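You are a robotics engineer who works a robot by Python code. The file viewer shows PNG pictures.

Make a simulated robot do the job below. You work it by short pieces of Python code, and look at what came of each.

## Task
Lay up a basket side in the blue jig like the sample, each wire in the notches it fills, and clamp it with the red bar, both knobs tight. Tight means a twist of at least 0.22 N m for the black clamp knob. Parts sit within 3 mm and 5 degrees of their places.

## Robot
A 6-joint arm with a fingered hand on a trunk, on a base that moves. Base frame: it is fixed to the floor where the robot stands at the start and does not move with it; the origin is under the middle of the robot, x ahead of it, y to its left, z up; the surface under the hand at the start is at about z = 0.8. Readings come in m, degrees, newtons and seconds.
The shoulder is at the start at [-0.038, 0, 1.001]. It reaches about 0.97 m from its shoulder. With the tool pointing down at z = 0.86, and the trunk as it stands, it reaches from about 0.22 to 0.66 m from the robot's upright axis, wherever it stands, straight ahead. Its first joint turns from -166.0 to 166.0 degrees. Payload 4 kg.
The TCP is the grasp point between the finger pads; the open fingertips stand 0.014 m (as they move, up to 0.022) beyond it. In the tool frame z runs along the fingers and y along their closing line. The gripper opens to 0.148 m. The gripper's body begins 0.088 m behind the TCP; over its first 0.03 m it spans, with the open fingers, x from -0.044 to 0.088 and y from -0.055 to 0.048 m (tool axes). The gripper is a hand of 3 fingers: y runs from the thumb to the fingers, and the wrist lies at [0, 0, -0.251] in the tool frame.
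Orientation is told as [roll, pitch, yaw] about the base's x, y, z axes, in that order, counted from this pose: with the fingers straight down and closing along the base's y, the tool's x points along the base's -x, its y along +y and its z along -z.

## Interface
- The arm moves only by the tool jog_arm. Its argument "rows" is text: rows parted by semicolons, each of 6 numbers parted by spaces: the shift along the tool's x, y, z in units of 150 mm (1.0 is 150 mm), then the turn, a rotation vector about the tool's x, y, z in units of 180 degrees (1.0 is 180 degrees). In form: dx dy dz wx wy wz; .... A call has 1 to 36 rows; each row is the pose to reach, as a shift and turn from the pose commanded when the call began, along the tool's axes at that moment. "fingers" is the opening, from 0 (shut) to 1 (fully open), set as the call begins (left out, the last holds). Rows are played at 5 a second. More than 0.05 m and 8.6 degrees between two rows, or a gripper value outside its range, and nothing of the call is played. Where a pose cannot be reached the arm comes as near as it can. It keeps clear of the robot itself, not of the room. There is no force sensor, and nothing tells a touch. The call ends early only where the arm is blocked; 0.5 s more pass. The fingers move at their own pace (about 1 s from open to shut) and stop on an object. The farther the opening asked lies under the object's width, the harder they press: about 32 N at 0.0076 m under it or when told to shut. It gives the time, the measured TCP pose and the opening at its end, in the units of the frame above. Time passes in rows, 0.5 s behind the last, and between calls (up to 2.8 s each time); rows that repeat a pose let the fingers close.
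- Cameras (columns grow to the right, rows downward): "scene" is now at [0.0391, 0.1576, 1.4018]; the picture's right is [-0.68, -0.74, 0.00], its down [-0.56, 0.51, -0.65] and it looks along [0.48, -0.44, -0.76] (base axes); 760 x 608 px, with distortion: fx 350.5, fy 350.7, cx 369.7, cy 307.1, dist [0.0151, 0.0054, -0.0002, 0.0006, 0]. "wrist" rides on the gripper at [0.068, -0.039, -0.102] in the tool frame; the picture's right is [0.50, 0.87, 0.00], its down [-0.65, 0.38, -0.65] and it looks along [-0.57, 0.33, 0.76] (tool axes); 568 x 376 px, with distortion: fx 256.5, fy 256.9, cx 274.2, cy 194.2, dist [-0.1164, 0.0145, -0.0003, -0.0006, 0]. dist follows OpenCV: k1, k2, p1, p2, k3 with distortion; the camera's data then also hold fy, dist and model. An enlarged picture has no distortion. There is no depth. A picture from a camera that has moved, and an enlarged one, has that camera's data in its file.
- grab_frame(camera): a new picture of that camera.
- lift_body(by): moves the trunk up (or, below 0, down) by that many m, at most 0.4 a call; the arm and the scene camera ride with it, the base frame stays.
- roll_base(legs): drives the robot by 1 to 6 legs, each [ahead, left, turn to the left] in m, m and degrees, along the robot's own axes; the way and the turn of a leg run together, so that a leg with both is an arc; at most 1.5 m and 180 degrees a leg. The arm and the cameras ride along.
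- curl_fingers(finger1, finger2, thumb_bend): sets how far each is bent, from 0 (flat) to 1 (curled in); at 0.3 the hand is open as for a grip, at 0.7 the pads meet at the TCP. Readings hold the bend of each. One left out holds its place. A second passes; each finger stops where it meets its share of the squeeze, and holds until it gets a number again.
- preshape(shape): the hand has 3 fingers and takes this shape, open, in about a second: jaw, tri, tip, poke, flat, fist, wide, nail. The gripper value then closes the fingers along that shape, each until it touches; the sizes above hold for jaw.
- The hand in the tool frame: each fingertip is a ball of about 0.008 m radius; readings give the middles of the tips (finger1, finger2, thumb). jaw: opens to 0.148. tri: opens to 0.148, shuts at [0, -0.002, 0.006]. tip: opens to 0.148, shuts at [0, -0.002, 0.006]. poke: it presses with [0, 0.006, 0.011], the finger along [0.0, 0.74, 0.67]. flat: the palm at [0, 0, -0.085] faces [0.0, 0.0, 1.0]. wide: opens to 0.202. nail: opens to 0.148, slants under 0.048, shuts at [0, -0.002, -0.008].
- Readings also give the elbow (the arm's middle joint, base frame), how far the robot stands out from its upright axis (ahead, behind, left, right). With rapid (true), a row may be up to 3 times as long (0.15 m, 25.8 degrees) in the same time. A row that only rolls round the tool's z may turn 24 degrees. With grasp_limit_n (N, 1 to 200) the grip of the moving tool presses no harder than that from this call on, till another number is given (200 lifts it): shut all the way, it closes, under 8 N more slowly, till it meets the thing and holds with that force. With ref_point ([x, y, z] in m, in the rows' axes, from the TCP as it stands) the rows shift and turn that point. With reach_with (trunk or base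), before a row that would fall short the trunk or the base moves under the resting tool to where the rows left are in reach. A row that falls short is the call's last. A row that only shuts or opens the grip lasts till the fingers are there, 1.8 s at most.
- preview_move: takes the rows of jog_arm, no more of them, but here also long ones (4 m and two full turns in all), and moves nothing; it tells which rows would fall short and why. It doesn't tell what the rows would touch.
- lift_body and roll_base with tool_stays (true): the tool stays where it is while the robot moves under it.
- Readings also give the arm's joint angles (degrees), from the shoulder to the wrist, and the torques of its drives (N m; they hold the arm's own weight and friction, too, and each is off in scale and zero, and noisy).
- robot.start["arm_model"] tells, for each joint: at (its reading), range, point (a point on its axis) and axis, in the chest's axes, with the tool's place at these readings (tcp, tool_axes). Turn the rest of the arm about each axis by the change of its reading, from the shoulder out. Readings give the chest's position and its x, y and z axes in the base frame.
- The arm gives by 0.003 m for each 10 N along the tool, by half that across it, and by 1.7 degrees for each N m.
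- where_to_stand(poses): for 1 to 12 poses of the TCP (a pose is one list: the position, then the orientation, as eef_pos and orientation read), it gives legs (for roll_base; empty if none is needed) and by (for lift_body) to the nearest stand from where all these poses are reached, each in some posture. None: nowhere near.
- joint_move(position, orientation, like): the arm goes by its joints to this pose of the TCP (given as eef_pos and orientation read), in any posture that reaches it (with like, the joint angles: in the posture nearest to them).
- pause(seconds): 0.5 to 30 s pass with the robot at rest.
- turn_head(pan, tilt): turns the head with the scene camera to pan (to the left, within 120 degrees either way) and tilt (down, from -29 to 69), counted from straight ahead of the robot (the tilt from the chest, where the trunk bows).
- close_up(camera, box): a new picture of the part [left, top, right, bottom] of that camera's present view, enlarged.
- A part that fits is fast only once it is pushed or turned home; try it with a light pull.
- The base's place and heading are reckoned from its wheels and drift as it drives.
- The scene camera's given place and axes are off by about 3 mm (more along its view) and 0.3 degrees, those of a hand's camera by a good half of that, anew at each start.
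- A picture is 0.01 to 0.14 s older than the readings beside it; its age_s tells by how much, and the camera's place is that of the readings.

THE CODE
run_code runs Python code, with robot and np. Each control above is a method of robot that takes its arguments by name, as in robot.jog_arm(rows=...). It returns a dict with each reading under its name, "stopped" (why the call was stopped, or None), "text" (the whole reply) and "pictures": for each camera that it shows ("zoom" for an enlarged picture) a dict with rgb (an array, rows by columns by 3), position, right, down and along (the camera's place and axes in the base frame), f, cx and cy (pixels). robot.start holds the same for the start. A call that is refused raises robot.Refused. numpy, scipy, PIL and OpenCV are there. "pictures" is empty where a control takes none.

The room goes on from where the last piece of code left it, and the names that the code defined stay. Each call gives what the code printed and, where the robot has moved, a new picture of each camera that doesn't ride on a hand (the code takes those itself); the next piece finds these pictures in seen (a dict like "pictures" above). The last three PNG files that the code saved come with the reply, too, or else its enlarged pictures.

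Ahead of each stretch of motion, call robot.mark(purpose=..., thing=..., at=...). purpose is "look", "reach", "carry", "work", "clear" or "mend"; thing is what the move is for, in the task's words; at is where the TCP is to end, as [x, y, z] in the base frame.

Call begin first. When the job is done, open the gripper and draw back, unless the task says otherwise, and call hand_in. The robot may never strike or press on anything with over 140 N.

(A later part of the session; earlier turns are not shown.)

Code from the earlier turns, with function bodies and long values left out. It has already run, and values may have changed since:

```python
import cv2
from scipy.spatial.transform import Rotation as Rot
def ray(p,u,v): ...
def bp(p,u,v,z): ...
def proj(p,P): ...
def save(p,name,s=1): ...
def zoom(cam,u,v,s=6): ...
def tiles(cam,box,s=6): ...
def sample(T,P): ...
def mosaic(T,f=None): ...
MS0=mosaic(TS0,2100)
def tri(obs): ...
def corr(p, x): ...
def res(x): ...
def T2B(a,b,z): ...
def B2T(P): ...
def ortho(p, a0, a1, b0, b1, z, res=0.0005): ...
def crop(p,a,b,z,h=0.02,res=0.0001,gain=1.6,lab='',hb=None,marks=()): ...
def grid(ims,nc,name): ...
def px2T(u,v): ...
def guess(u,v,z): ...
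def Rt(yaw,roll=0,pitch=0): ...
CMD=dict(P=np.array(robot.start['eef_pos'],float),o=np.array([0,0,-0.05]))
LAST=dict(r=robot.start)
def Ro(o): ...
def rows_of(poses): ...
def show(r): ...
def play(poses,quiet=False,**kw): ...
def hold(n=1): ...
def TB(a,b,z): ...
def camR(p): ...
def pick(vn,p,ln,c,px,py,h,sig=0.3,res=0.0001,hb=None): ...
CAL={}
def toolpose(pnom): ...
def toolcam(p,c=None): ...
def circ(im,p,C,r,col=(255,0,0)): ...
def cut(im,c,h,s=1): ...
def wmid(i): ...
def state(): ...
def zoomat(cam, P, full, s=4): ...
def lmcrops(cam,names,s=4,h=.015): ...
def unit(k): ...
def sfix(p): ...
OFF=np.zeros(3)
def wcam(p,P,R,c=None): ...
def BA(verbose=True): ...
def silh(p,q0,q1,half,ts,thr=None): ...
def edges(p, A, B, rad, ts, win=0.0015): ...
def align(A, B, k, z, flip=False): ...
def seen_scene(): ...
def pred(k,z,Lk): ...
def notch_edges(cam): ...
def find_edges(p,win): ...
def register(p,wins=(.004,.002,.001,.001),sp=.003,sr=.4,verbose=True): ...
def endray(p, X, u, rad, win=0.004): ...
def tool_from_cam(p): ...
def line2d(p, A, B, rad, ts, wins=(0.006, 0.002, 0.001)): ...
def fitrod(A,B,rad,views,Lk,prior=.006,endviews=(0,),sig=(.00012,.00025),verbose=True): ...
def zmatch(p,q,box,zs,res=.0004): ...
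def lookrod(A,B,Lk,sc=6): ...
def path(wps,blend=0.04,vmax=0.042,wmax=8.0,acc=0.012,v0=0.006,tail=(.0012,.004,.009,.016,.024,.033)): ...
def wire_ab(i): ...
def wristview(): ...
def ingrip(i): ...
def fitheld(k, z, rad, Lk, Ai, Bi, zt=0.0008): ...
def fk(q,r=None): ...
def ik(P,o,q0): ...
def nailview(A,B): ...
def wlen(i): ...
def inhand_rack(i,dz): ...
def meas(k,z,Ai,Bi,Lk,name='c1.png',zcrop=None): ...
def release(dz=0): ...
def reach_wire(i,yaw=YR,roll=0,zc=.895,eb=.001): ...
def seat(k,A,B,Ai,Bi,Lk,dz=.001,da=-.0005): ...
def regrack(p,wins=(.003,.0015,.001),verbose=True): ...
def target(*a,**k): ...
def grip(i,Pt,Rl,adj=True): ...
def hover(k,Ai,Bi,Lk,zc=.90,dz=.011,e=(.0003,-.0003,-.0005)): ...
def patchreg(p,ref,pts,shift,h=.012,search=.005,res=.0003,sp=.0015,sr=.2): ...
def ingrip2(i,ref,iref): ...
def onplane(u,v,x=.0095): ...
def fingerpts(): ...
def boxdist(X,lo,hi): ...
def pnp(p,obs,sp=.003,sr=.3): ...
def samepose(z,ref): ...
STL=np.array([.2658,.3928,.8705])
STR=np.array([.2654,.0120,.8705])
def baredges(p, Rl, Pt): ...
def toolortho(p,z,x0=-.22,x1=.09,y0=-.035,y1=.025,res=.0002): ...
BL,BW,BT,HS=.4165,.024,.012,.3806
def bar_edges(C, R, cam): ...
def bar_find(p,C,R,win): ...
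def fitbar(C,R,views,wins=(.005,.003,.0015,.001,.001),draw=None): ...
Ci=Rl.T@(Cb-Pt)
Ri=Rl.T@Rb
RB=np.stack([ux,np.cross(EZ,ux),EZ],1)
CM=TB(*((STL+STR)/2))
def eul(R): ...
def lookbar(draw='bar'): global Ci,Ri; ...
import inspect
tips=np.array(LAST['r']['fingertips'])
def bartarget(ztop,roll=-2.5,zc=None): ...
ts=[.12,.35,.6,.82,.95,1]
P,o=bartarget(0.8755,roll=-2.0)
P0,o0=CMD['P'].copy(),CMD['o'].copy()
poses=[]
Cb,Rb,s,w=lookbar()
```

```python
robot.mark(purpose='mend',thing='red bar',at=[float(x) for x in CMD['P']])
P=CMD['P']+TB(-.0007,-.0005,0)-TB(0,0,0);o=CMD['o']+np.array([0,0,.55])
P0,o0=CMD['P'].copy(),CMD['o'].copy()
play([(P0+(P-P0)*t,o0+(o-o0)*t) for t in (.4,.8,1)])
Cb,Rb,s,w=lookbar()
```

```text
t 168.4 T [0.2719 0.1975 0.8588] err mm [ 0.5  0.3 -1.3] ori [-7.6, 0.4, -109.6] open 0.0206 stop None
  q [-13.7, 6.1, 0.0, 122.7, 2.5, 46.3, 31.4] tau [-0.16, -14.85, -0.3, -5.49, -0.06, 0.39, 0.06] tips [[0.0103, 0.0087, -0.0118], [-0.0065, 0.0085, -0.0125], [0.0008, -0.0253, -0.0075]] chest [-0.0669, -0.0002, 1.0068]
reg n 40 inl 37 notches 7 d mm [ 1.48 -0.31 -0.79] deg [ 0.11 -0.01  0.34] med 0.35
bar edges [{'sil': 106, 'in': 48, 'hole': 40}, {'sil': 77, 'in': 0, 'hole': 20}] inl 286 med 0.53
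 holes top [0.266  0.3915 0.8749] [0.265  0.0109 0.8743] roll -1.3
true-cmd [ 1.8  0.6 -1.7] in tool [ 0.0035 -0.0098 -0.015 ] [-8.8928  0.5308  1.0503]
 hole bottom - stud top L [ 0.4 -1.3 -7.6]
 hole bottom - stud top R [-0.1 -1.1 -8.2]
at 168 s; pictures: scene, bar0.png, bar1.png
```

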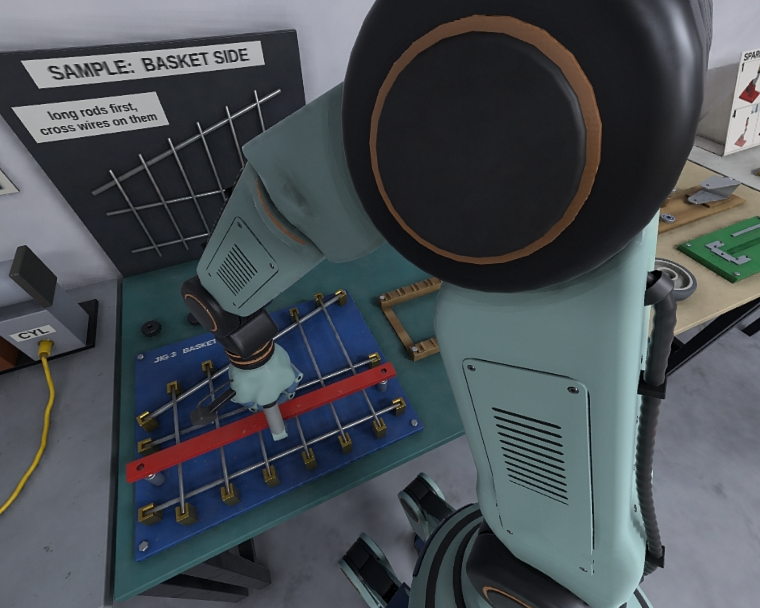

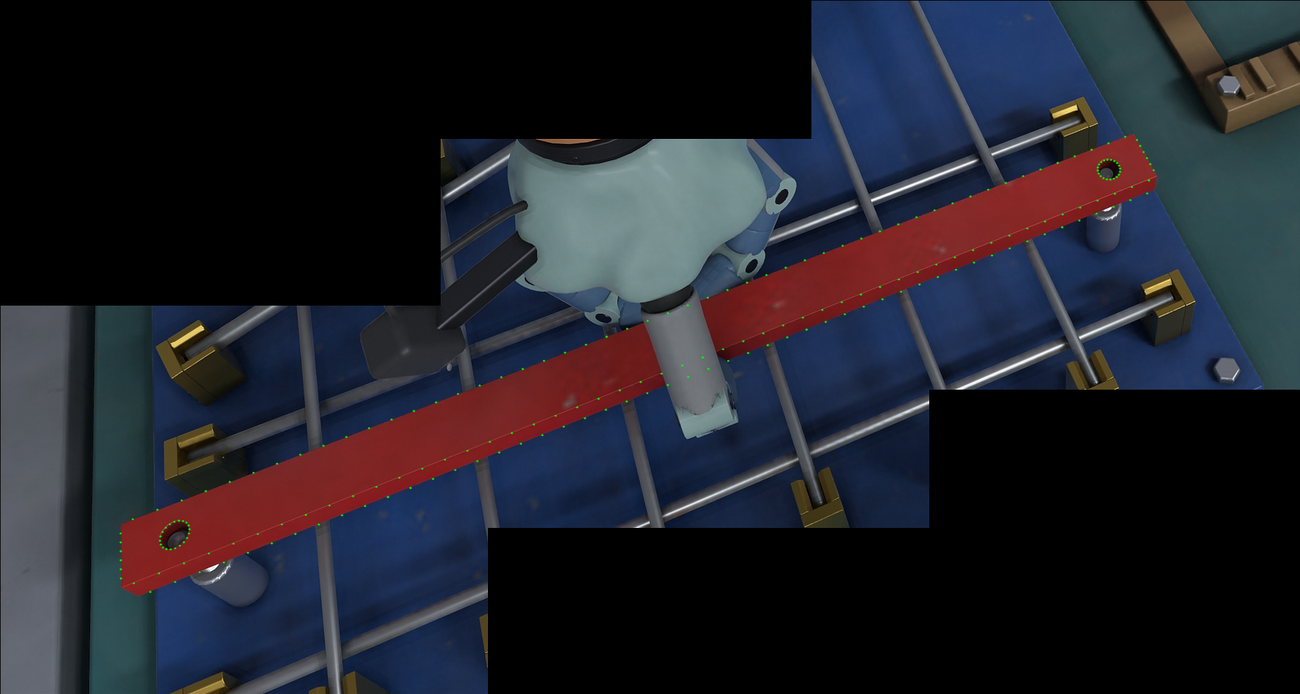

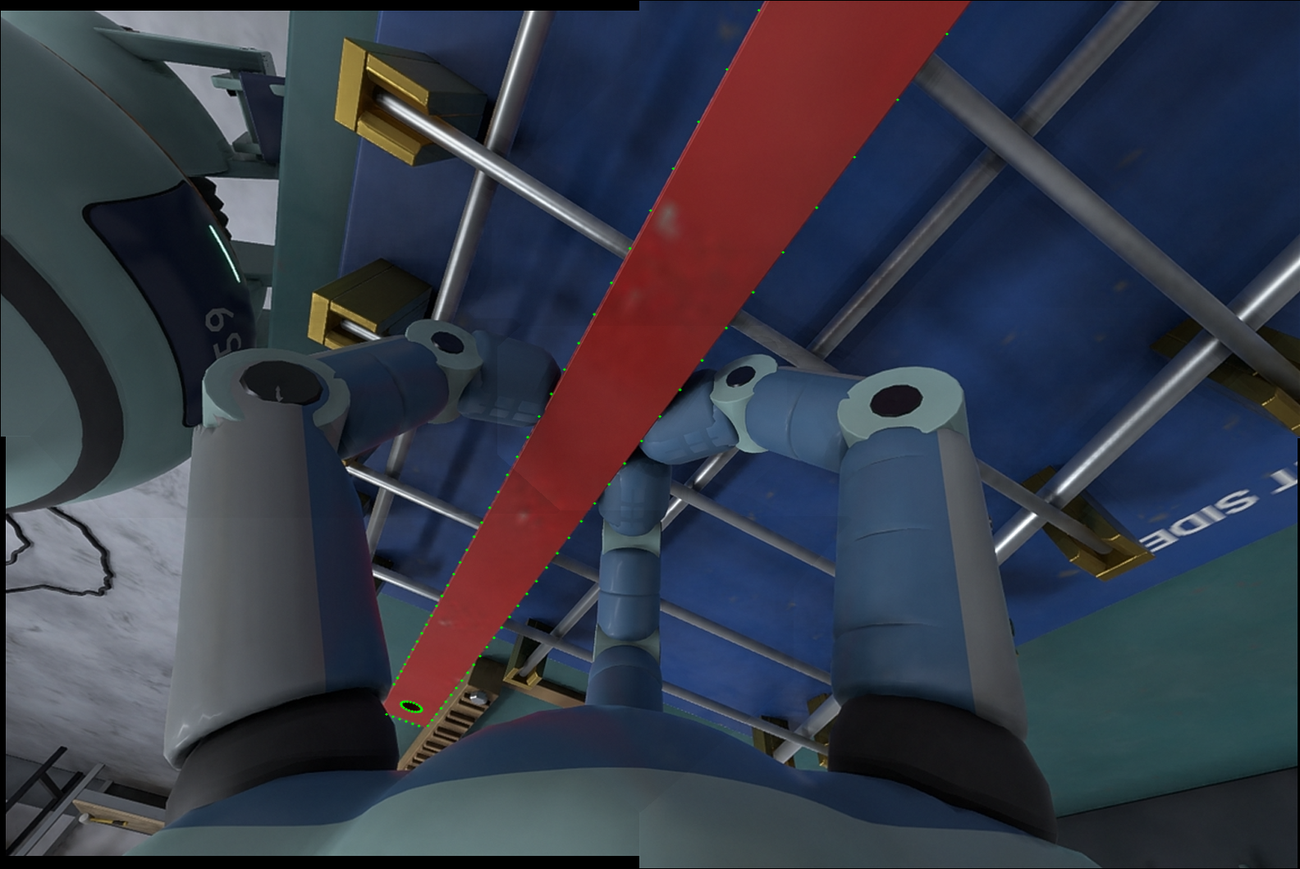

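```python
P,o=bartarget(0.8580,roll=-3.5,zc=BT/2)
o[2]=CMD['o'][2];P=P-(TB(0,.0003,0)-TB(0,0,0));print(B2T(P),o)
robot.mark(purpose='carry',thing='red bar',at=[float(x) for x in P])
P0,o0=CMD['P'].copy(),CMD['o'].copy()
play([(P0+(P-P0)*t,o0+(o-o0)*t) for t in (.1,.27,.47,.67,.84,.95,1)])
Cb,Rb,s,w=lookbar()
```

```text
[0.2717 0.198  0.8438] [  -5.5286    0.2513 -109.4618]
t 170.2 T [0.2725 0.1983 0.8432] err mm [ 0.8  0.3 -0.6] ori [-5.3, 0.2, -109.3] open 0.0212 stop None
  q [-14.8, 7.0, 0.0, 124.9, 0.4, 41.4, 33.6] tau [-0.76, -15.32, -0.24, -4.8, 0.2, 0.4, 0.03] tips [[0.0103, 0.0087, -0.0118], [-0.0065, 0.0085, -0.0125], [0.001, -0.0248, -0.0087]] chest [-0.0668, -0.0003, 1.0068]
reg n 38 inl 38 notches 6 d mm [ 0.68 -0.38 -0.26] deg [ 0.2   0.08 -0.05] med 0.2
bar edges [{'sil': 106, 'in': 48, 'hole': 27}, {'sil': 74, 'in': 0, 'hole': 11}] inl 254 med 0.43
 holes top [0.2645 0.3926 0.8588] [0.2647 0.012  0.8591] roll -2.7
true-cmd [ 1.   0.7 -1.3] in tool [ 0.0036 -0.0097 -0.0156] [-8.3022  0.5657  0.8706]
 hole bottom - stud top L [ -0.7  -0.2 -23.6]
 hole bottom - stud top R [ -0.1   0.  -23.4]
at 170 s; pictures: scene, bar0.png, bar1.png
```

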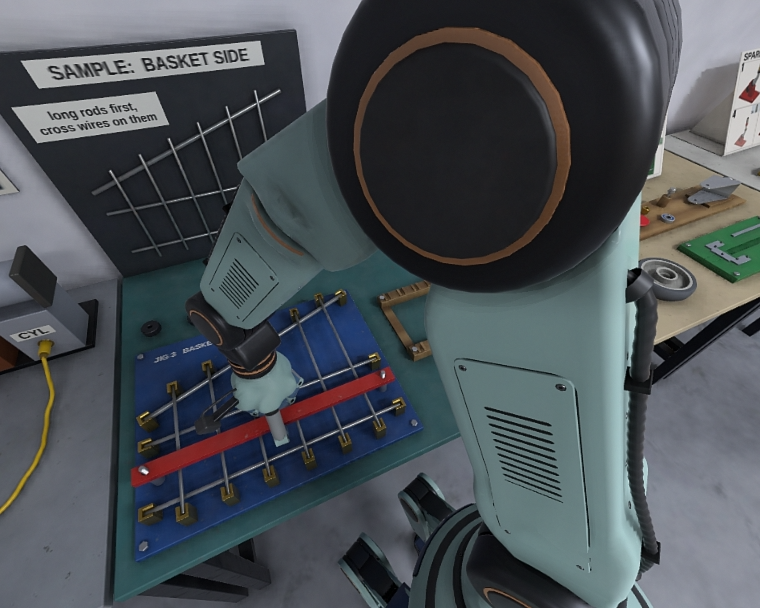

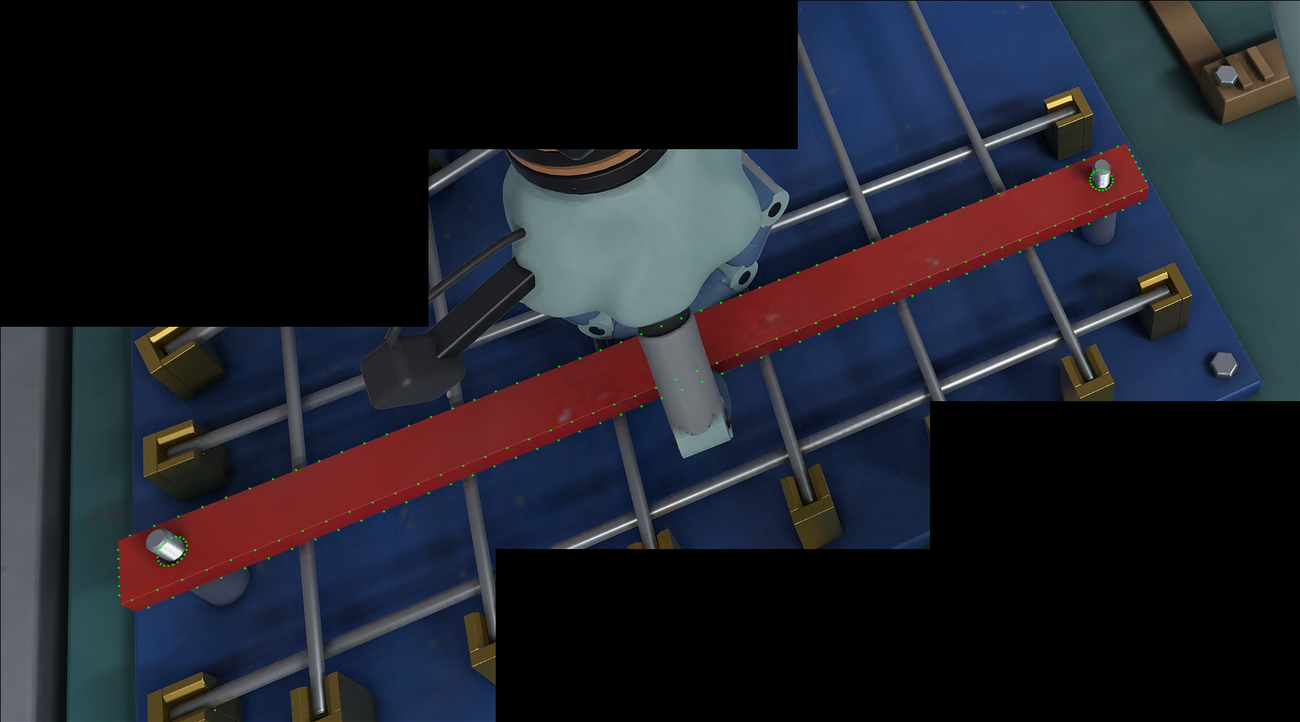

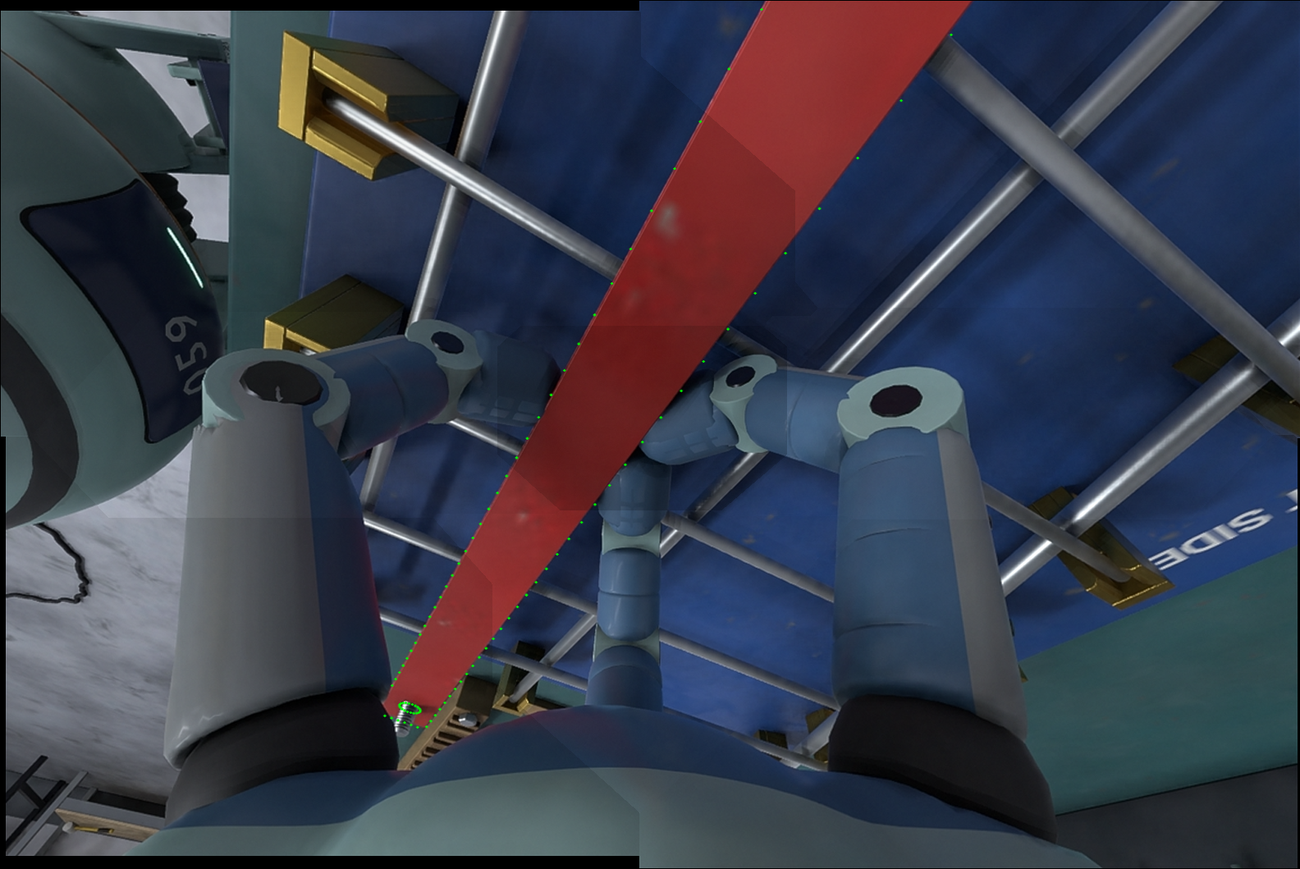

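```python
kL=TB(0.587,0.3943,0.819);kR=TB(0.58,0.305,0.819);print(kL,kR,TB(*STL),TB(*STR))
def pose(P,y): return [float(x) for x in P]+[0,0,y]
for nme,ps in (('all',[pose(kL,0),pose(kL+[0,0,.07],0),pose(kR,0),pose(TB(*STL),0),pose(TB(*STR),0),pose(TB(*STR)+[0,0,.04],0)]),('kL',[pose(kL,0),pose(kL+[0,0,.07],0)]),('kR',[pose(kR,0),pose(kR+[0,0,.07],0)])):
    r=robot.where_to_stand(poses=ps);print(nme,r['text'])
print(robot.start['arm_model'])
sc=sfix(seen_scene())
z1=sfix(zoom('scene',*proj(sc,(kL+kR)/2)[0],6));save(z1,'k.png',1.5)
```

```text
[0.6818 0.1877 0.819 ] [0.6468 0.1052 0.819 ] [0.3767 0.2882 0.8705] [ 0.2555 -0.0728  0.8705]
all legs: [[0.15, 0.075, 0.0], [0.0, 0.0, -30.0]]
by: -0.1
kL legs: [[0.15, 0.075, 0.0]]
by: -0.1
kR legs: [[0.15, 0.075, 0.0]]
by: -0.1
{'at': [63.92, 1.05, 0.0, 81.9, 10.18, 91.98, -153.13], 'range': [[-164.0, 164.0], [-84.0, 118.0], [0.0, 0.0], [2.0, 147.0], [-164.0, 164.0], [-115.0, 115.0], [-172.0, 172.0]], 'point': [[0.03, 0.0, -0.1675], [0.03, 0.0, 0.0], [0.0309, -0.0019, 0.1123], [0.0497, -0.0403, 0.3736], [0.0959, -0.1347, 0.425], [0.1984, -0.3442, 0.4538], [0.2122, -0.3442, 0.3852]], 'axis': [[0.0, 0.0, -1.0], [0.8982, 0.4396, 0.0], [0.0, 0.0, 0.0], [0.8982, 0.4396, 0.0], [0.4363, -0.8914, 0.1228], [0.8745, 0.4522, 0.1755], [0.1967, 0.0, -0.9805]], 'slides': [False, False, False, False, False, False, False], 'tcp': [0.2478, -0.3442, 0.208], 'tool_axes': [[-0.9805, -0.0003, -0.1967], [-0.0002, 1.0, -0.0001], [0.1967, 0.0, -0.9805]]}
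at 170 s; pictures: scene, k.png
```

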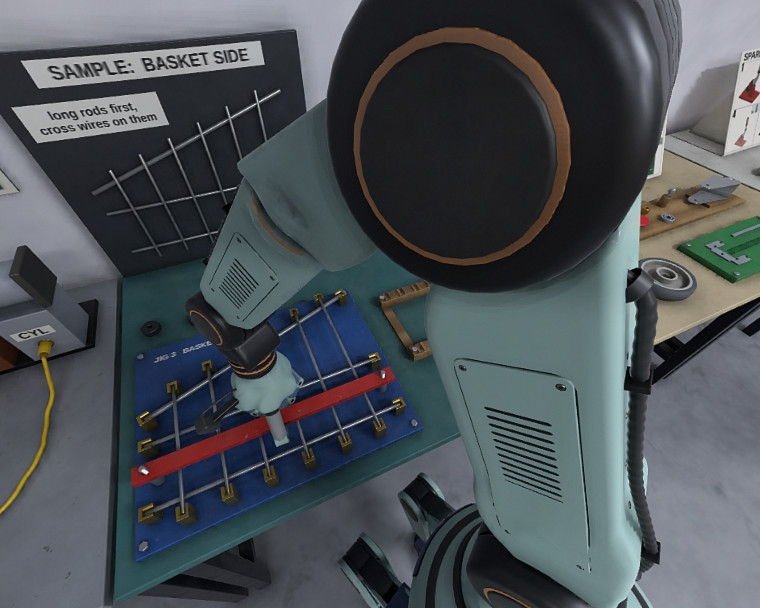

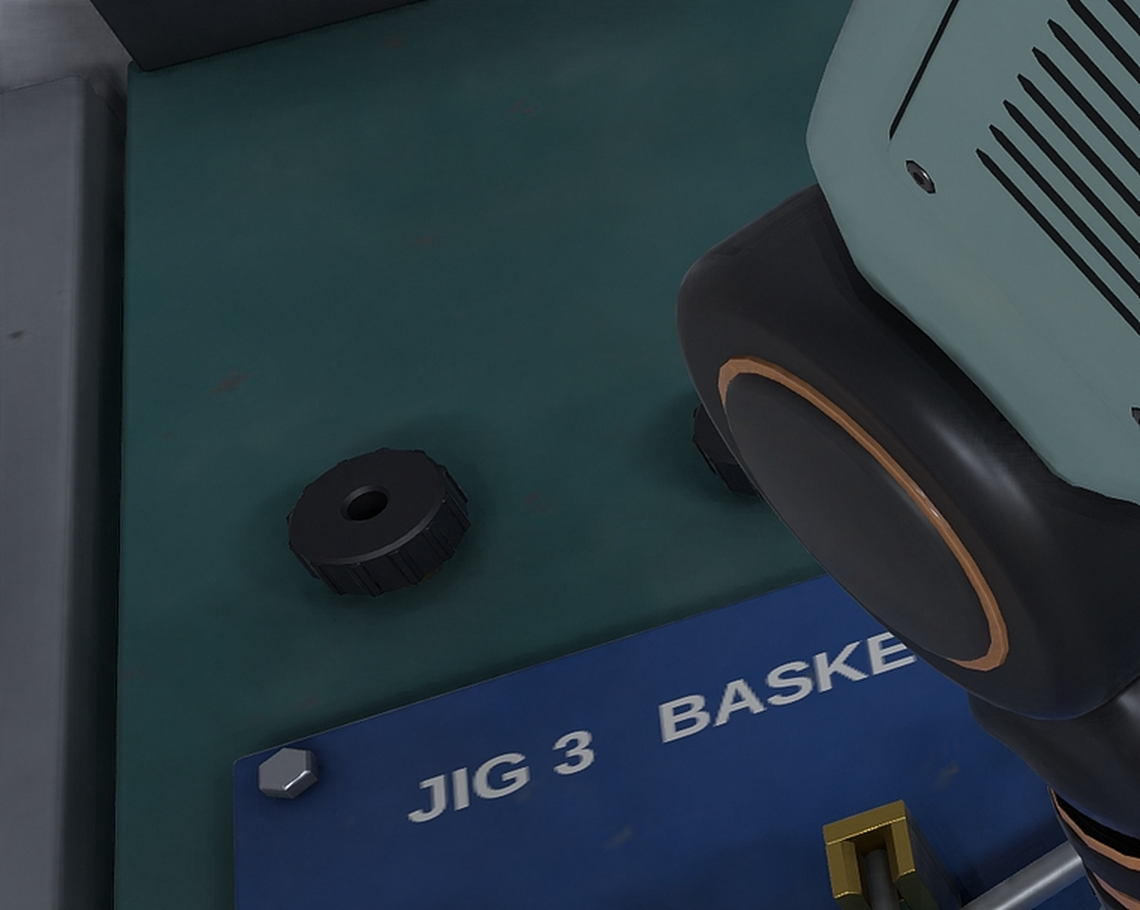

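```python
def dT(a=0,b=0,z=0): return TB(a,b,z)-TB(0,0,0)
P0,o0=CMD['P'].copy(),CMD['o'].copy()
steps=[(-.001,.0003,0),(-.002,.0015,0),(-.0027,.0035,0),(-.003,.008,.1),(-.003,.016,.25),(-.003,.028,.5),(0,.040,.8),(.006,.047,1)]
o1=np.array([0,0,o0[2]+6])
poses=[(P0+dT(a,0,z),o0+(o1-o0)*t) for a,z,t in steps]
robot.mark(purpose='clear',thing='red bar',at=[float(x) for x in poses[-1][0]])
play(poses,fingers=0.042/0.148)
full=sfix(seen_scene())
C0=np.r_[CM[:2],.856]
s=sfix(mosaic([zoom('scene',*proj(full,C0+RB[:,0]*t)[0],6) for t in (-.165,0,.165)],2100))
w=register(wristview())
Cb,Rb=fitbar(C0,RB,[s,w],draw='bar')
```

```text
t 172.1 T [0.2783 0.1997 0.8901] err mm [ 0.6  1.7 -0.7] ori [0.0, -0.2, -103.3] open 0.0463 stop None
  q [-17.2, 0.1, 0.0, 124.5, -5.0, 44.7, 33.8] tau [-0.18, -11.9, -0.23, -5.16, 0.01, 0.12, 0.12] tips [[0.0259, 0.0152, -0.0074], [-0.0249, 0.0151, -0.0082], [0.0008, -0.0297, -0.0078]] chest [-0.067, -0.0003, 1.0068]
reg n 80 inl 79 notches 9 d mm [-0.15  1.7  -0.44] deg [-0.26  0.06 -0.1 ] med 0.32
bar edges [{'sil': 106, 'in': 47, 'hole': 25}, {'sil': 71, 'in': 0, 'hole': 10}] inl 253 med 0.48
 holes top [0.2663 0.3926 0.856 ] [0.2656 0.012  0.8563] roll -0.4
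at 172 s; pictures: scene, bar0.png, bar1.png
```

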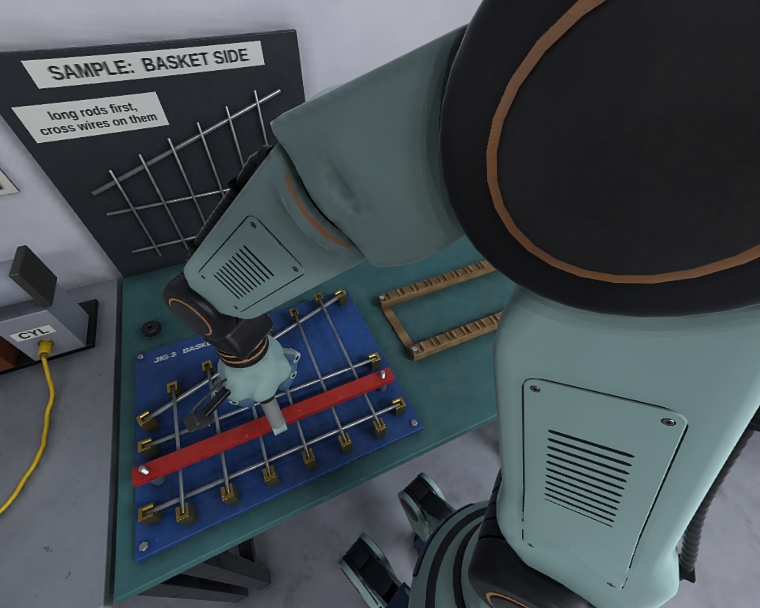

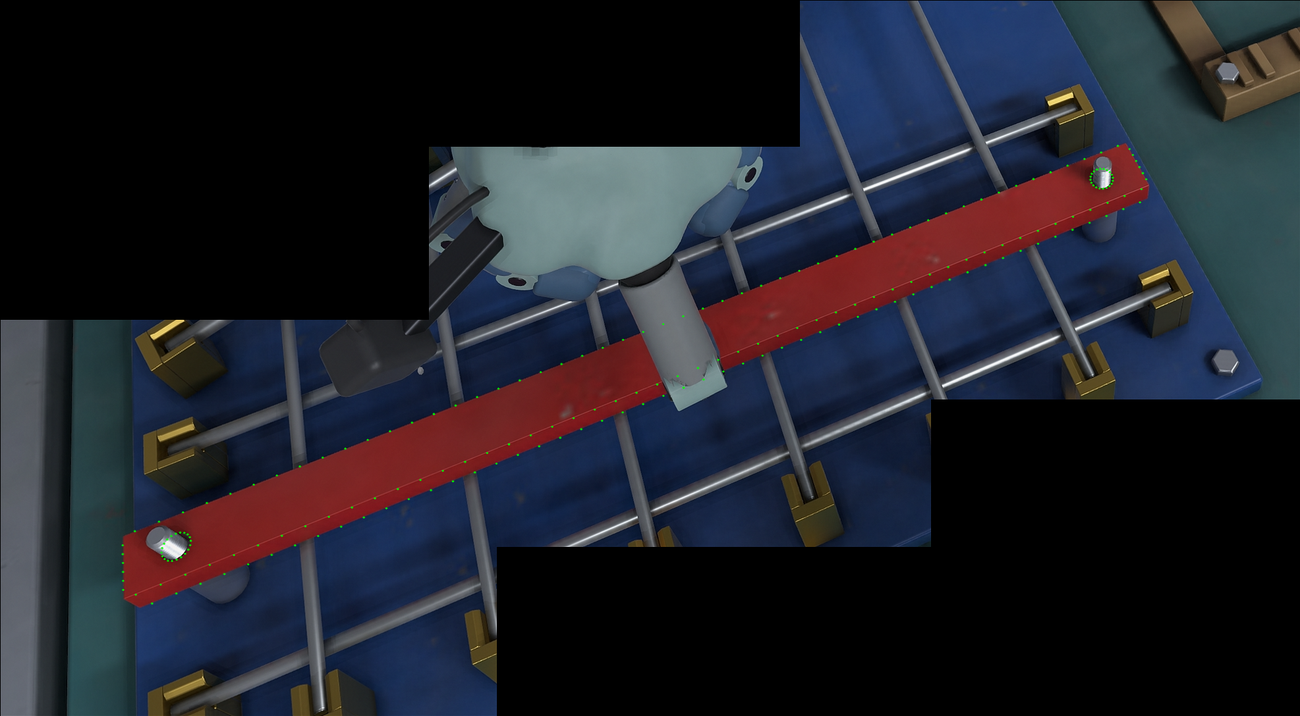

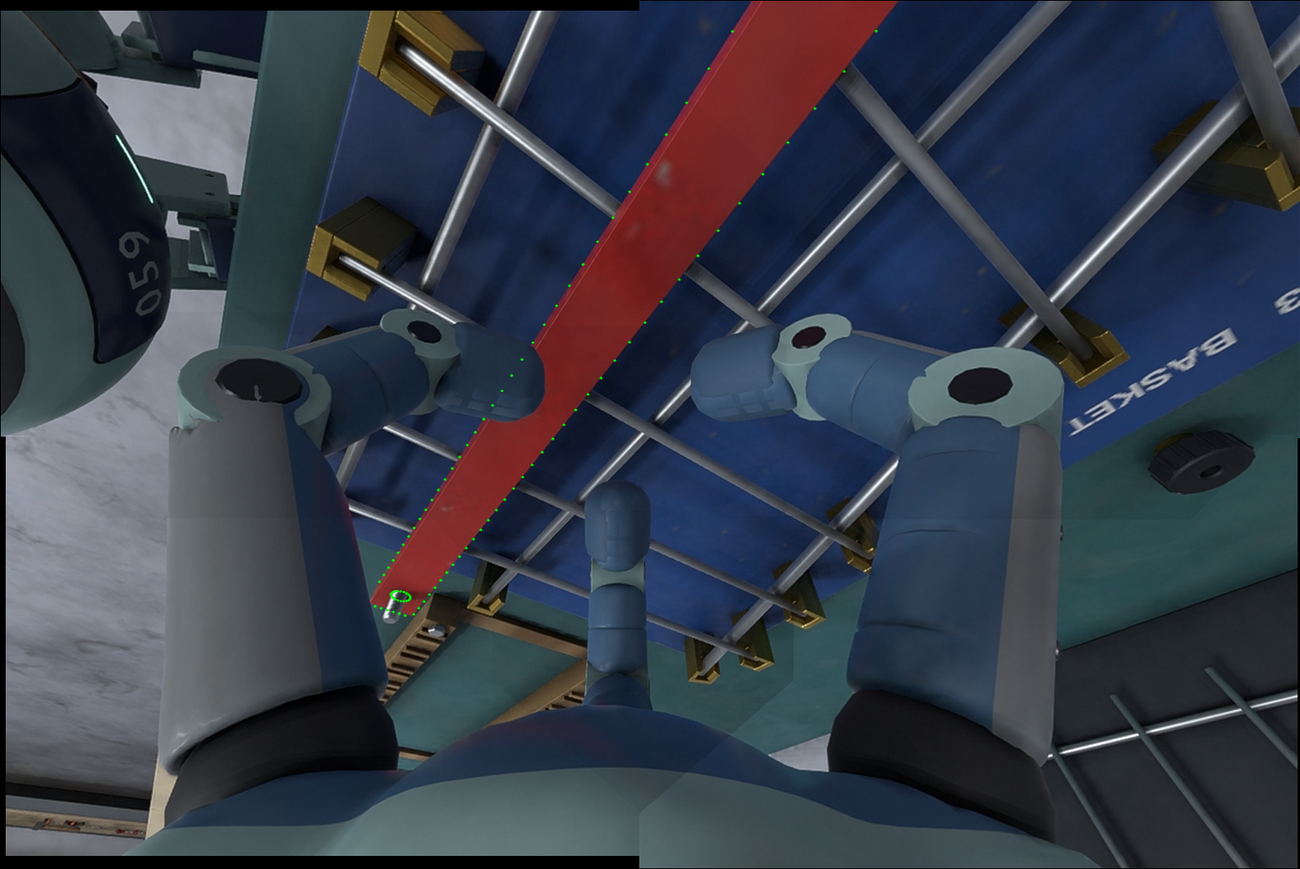

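```python
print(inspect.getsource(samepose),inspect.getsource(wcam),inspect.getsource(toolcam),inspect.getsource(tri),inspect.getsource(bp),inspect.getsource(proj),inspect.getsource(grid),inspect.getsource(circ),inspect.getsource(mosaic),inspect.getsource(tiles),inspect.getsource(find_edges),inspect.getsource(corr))
wf=robot.grab_frame(camera='wrist')['pictures']['wrist']
uv=proj(wf,kR)[0];print(uv)
zk=zoom('wrist',uv[0],uv[1],6)
im=np.clip(255*(zk['rgb']/255)**(1/1.8),0,255).astype(np.uint8);save(im,'kz.png',2)
print(list(CAL.keys()),CAL['s0']['rgb'].shape,MS0['rgb'].shape)
```

```text
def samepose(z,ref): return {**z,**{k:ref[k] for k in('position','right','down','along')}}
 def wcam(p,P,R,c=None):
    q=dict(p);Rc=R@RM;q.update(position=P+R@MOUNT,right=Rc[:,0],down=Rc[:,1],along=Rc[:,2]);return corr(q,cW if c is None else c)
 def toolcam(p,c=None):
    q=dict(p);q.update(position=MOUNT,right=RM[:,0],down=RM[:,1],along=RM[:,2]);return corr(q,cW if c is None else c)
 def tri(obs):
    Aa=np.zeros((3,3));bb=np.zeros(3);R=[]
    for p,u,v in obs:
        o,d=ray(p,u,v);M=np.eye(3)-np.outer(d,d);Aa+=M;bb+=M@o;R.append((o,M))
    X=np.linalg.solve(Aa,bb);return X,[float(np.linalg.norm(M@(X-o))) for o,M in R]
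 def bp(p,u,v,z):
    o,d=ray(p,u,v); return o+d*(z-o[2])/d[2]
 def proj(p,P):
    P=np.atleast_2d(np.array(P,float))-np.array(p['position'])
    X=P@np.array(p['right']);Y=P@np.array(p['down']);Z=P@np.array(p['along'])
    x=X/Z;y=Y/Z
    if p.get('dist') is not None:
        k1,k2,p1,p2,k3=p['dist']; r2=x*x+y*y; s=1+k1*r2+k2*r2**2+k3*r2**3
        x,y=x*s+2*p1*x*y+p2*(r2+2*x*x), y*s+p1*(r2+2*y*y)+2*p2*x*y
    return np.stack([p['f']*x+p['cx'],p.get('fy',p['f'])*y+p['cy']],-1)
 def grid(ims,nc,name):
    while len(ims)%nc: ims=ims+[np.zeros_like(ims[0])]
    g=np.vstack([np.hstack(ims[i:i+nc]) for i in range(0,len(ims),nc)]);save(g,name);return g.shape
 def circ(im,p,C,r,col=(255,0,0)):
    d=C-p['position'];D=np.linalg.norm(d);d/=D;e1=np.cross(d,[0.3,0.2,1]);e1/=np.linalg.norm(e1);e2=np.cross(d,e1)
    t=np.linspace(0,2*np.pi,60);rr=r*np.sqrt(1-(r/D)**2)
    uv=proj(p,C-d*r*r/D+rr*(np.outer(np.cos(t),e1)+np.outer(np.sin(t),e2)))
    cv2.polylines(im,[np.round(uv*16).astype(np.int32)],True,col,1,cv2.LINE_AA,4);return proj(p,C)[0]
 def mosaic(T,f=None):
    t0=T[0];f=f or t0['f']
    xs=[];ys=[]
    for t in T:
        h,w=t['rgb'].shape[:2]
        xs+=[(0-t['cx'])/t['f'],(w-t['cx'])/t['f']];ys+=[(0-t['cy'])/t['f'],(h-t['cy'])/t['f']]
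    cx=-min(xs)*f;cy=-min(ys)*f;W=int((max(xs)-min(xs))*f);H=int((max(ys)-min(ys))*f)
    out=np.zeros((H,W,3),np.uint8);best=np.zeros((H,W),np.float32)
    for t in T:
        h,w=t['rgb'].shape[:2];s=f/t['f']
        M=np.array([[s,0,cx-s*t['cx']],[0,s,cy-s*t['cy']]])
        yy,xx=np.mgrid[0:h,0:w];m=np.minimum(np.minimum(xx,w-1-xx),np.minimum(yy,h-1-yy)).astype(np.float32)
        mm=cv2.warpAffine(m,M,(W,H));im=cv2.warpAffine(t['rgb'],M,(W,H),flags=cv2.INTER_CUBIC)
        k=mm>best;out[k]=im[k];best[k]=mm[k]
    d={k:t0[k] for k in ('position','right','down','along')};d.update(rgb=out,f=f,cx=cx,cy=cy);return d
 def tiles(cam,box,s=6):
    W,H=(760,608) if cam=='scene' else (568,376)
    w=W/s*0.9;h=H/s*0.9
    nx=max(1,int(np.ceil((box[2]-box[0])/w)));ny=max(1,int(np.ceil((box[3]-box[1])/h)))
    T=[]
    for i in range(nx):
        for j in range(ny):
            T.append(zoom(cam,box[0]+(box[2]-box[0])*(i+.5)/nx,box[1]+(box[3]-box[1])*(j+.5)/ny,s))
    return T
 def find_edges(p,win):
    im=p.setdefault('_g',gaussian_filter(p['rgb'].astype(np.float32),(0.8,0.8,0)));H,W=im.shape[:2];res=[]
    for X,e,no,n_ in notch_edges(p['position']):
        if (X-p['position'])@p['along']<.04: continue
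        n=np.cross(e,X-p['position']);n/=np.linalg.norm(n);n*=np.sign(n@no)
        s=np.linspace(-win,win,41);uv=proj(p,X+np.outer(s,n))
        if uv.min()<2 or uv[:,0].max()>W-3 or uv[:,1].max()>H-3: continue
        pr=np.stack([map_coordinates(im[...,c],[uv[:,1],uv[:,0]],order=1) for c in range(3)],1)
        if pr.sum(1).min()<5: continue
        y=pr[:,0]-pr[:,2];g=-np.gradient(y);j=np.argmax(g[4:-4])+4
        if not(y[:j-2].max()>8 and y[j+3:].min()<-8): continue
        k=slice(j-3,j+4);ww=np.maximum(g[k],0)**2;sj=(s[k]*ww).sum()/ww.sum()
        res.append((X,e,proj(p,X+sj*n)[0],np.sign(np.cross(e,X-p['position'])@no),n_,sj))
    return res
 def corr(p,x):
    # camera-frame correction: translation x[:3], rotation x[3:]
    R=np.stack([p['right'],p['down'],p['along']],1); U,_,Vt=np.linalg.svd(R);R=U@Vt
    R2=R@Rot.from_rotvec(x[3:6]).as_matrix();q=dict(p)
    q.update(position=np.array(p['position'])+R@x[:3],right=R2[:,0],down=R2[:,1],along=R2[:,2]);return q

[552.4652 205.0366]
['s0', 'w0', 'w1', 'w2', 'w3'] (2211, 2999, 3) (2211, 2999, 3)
at 172 s; pictures: kz.png
```

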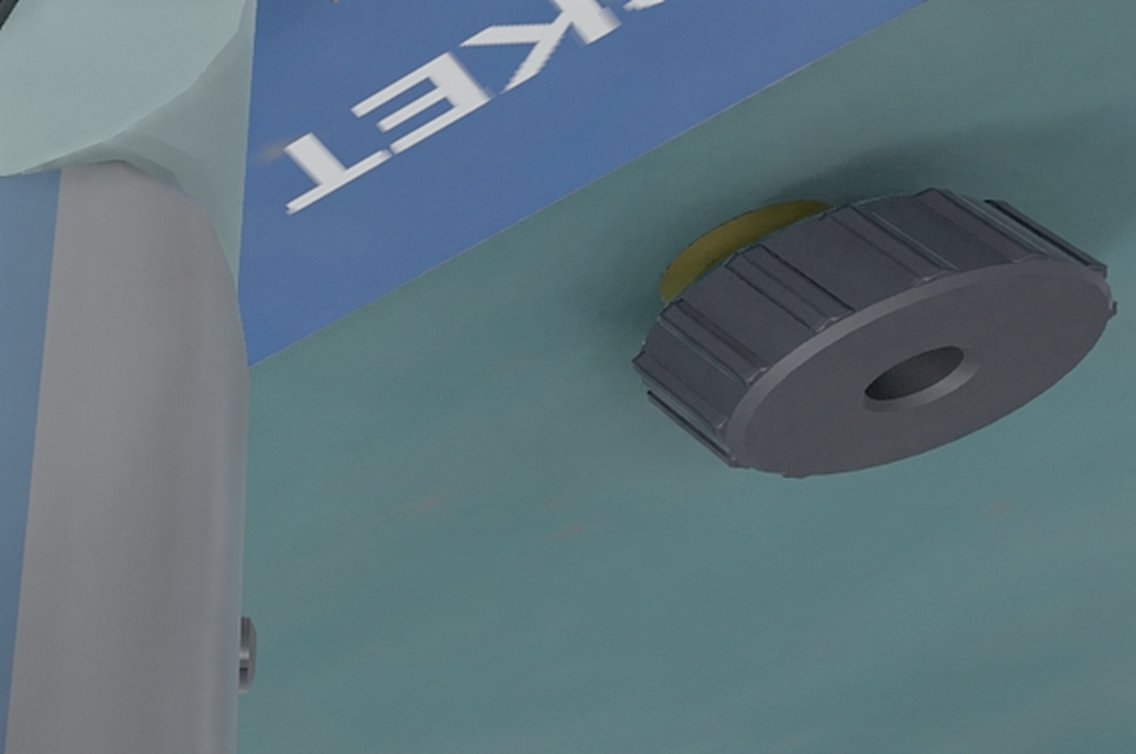

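```python
zk=samepose(zk,w)
s0=CAL['s0']
def sub(p,C,h,sc):
    u,v=proj(p,C)[0];l=int(u-h);t=int(v-h)
    M=np.array([[sc,0,-l*sc],[0,sc,-t*sc]],float)
    q={k:p[k] for k in('position','right','down','along')}
    q.update(rgb=cv2.warpAffine(p['rgb'],M,(int(2*h*sc),int(2*h*sc)),flags=cv2.INTER_CUBIC),f=p['f']*sc,cx=(p['cx']-l)*sc,cy=(p['cy']-t)*sc);return q
def gam(im,g=1.8): return np.clip(255*(im/255)**(1/g),0,255).astype(np.uint8)
def ring(im,p,C,r,R=np.eye(3),col=(0,255,0),n=48):
    t=np.linspace(0,2*np.pi,n,endpoint=False);X=C+r*(np.outer(np.cos(t),R[:,0])+np.outer(np.sin(t),R[:,1]))
    for uv in proj(p,X): cv2.circle(im,tuple(np.round(uv*8).astype(int)),8,col,-1,cv2.LINE_AA,3)
a=sub(s0,kR,75,5);b=sub(zk,kR,170,750/340)
grid([gam(a['rgb']),gam(b['rgb'])[:750,:750]],2,'kk.png')
```

```text
at 172 s; pictures: kk.png
```

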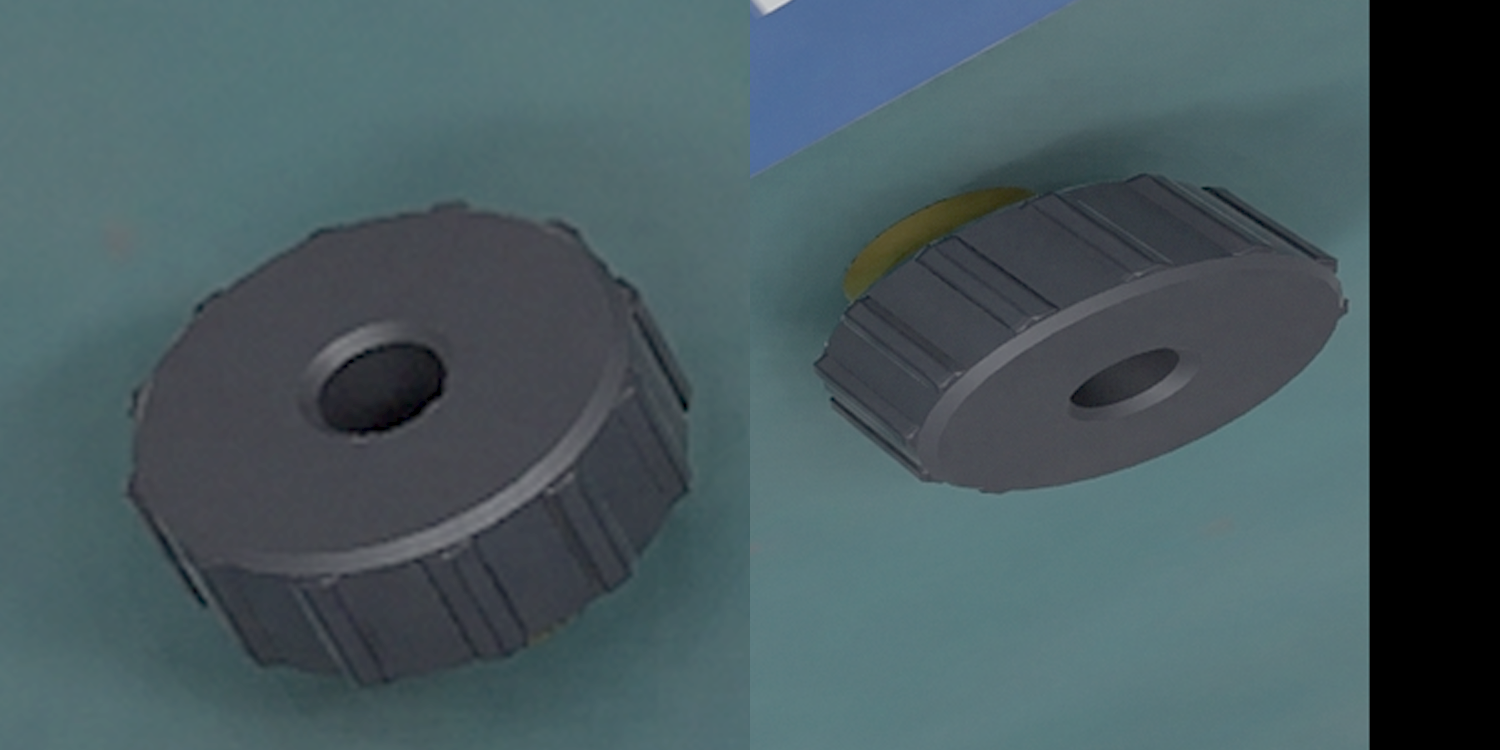

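```python
X,e=tri([(a,372,377),(b,1135-750,385)]);print(B2T(X),e)
def drawknob(p,C,R=np.eye(3),g=1.8):
    im=gam(p['rgb'],g).copy();z=R[:,2]
    ring(im,p,C,.005,R,n=24);ring(im,p,C,KR-.001,R);ring(im,p,C-z*.001,KR,R,(255,255,0));ring(im,p,C-z*KB,KR,R,(255,0,0));ring(im,p,C-z*KH,HR,R,(0,255,255))
    return im
KR=.017;KB=.012;KH=.020;HR=.009
grid([drawknob(a,X),drawknob(b,X)[:750,:750]],2,'kk.png')
```

```text
[0.5781 0.3047 0.8211] [5.0399259003147356e-05, 5.0399259003145194e-05]
at 172 s; pictures: kk.png
```

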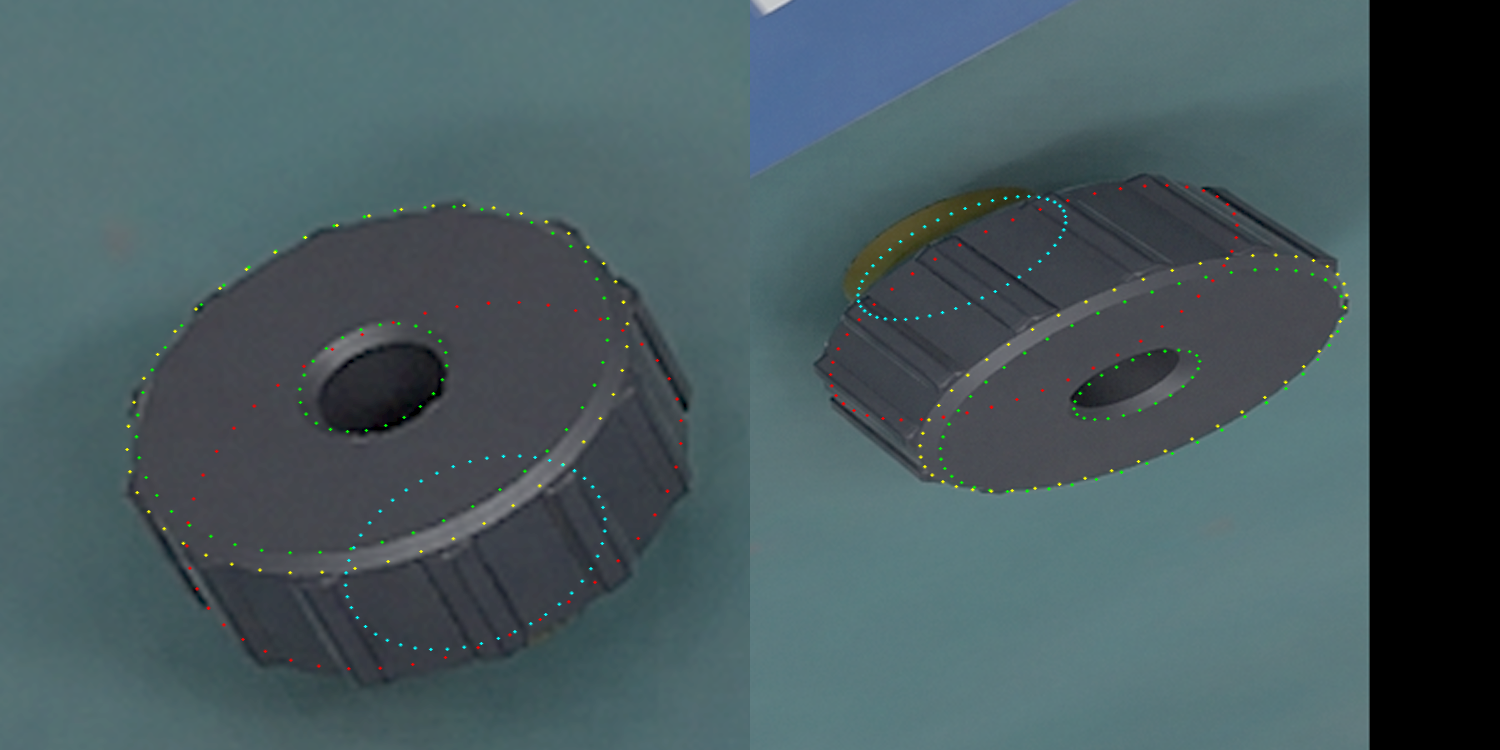

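```python
KR=.017;KB=.0125;KH=.021;HR=.0097
KN=X.copy()
Pg=KN+np.array([0,0,.0005])-OFF
robot.mark(purpose='reach',thing='clamp knob',at=[float(x) for x in Pg])
poses=path([(TB(.47,.268,.895),-48),(Pg+[0,0,.032],-20)],blend=.08)
print(len(poses));pv=robot.preview_move(rows=rows_of(poses+[(Pg,poses[-1][1])]));print(pv['text'])
assert 'every row is in reach' in pv['text']
r=robot.preshape(shape='tri');show(r)
play(poses,fingers=.056/.148)
w=wristview();save(gam(w['rgb'],1.4),'w.png')
```

```text
17
every row is in reach
fingertips at the last pose, as now bent (base frame): [[0.625, 0.129, 0.83], [0.673, 0.111, 0.83], [0.634, 0.078, 0.83]]
t 173.0 T [0.2781 0.1997 0.8899] err mm [ 0.4  1.6 -0.9] ori [0.0, -0.2, -103.3] open 0.1442 stop None
  q [-17.2, 0.1, 0.0, 124.5, -5.1, 44.7, 33.8] tau [-0.48, -12.56, -0.41, -5.38, 0.06, 0.08, 0.06] tips [[0.0695, 0.0407, 0.0056], [-0.0695, 0.0408, 0.006], [-0.0004, -0.0812, 0.0057]] chest [-0.067, -0.0003, 1.0068]
t 176.7 T [0.5765 0.3046 0.8538] err mm [-1.2  0.6 -0.6] ori [0.4, 0.0, -19.9] open 0.057 stop None
  q [-9.2, 49.5, 0.0, 43.2, -1.6, 76.1, -60.6] tau [-0.35, -26.69, -0.39, -6.84, 0.04, 0.05, 0.01] tips [[0.0317, 0.0179, 0.0058], [-0.0307, 0.0178, 0.0062], [0.0, -0.0356, 0.0052]] chest [-0.067, -0.0004, 1.0068]
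at 177 s; pictures: scene, w.png
```

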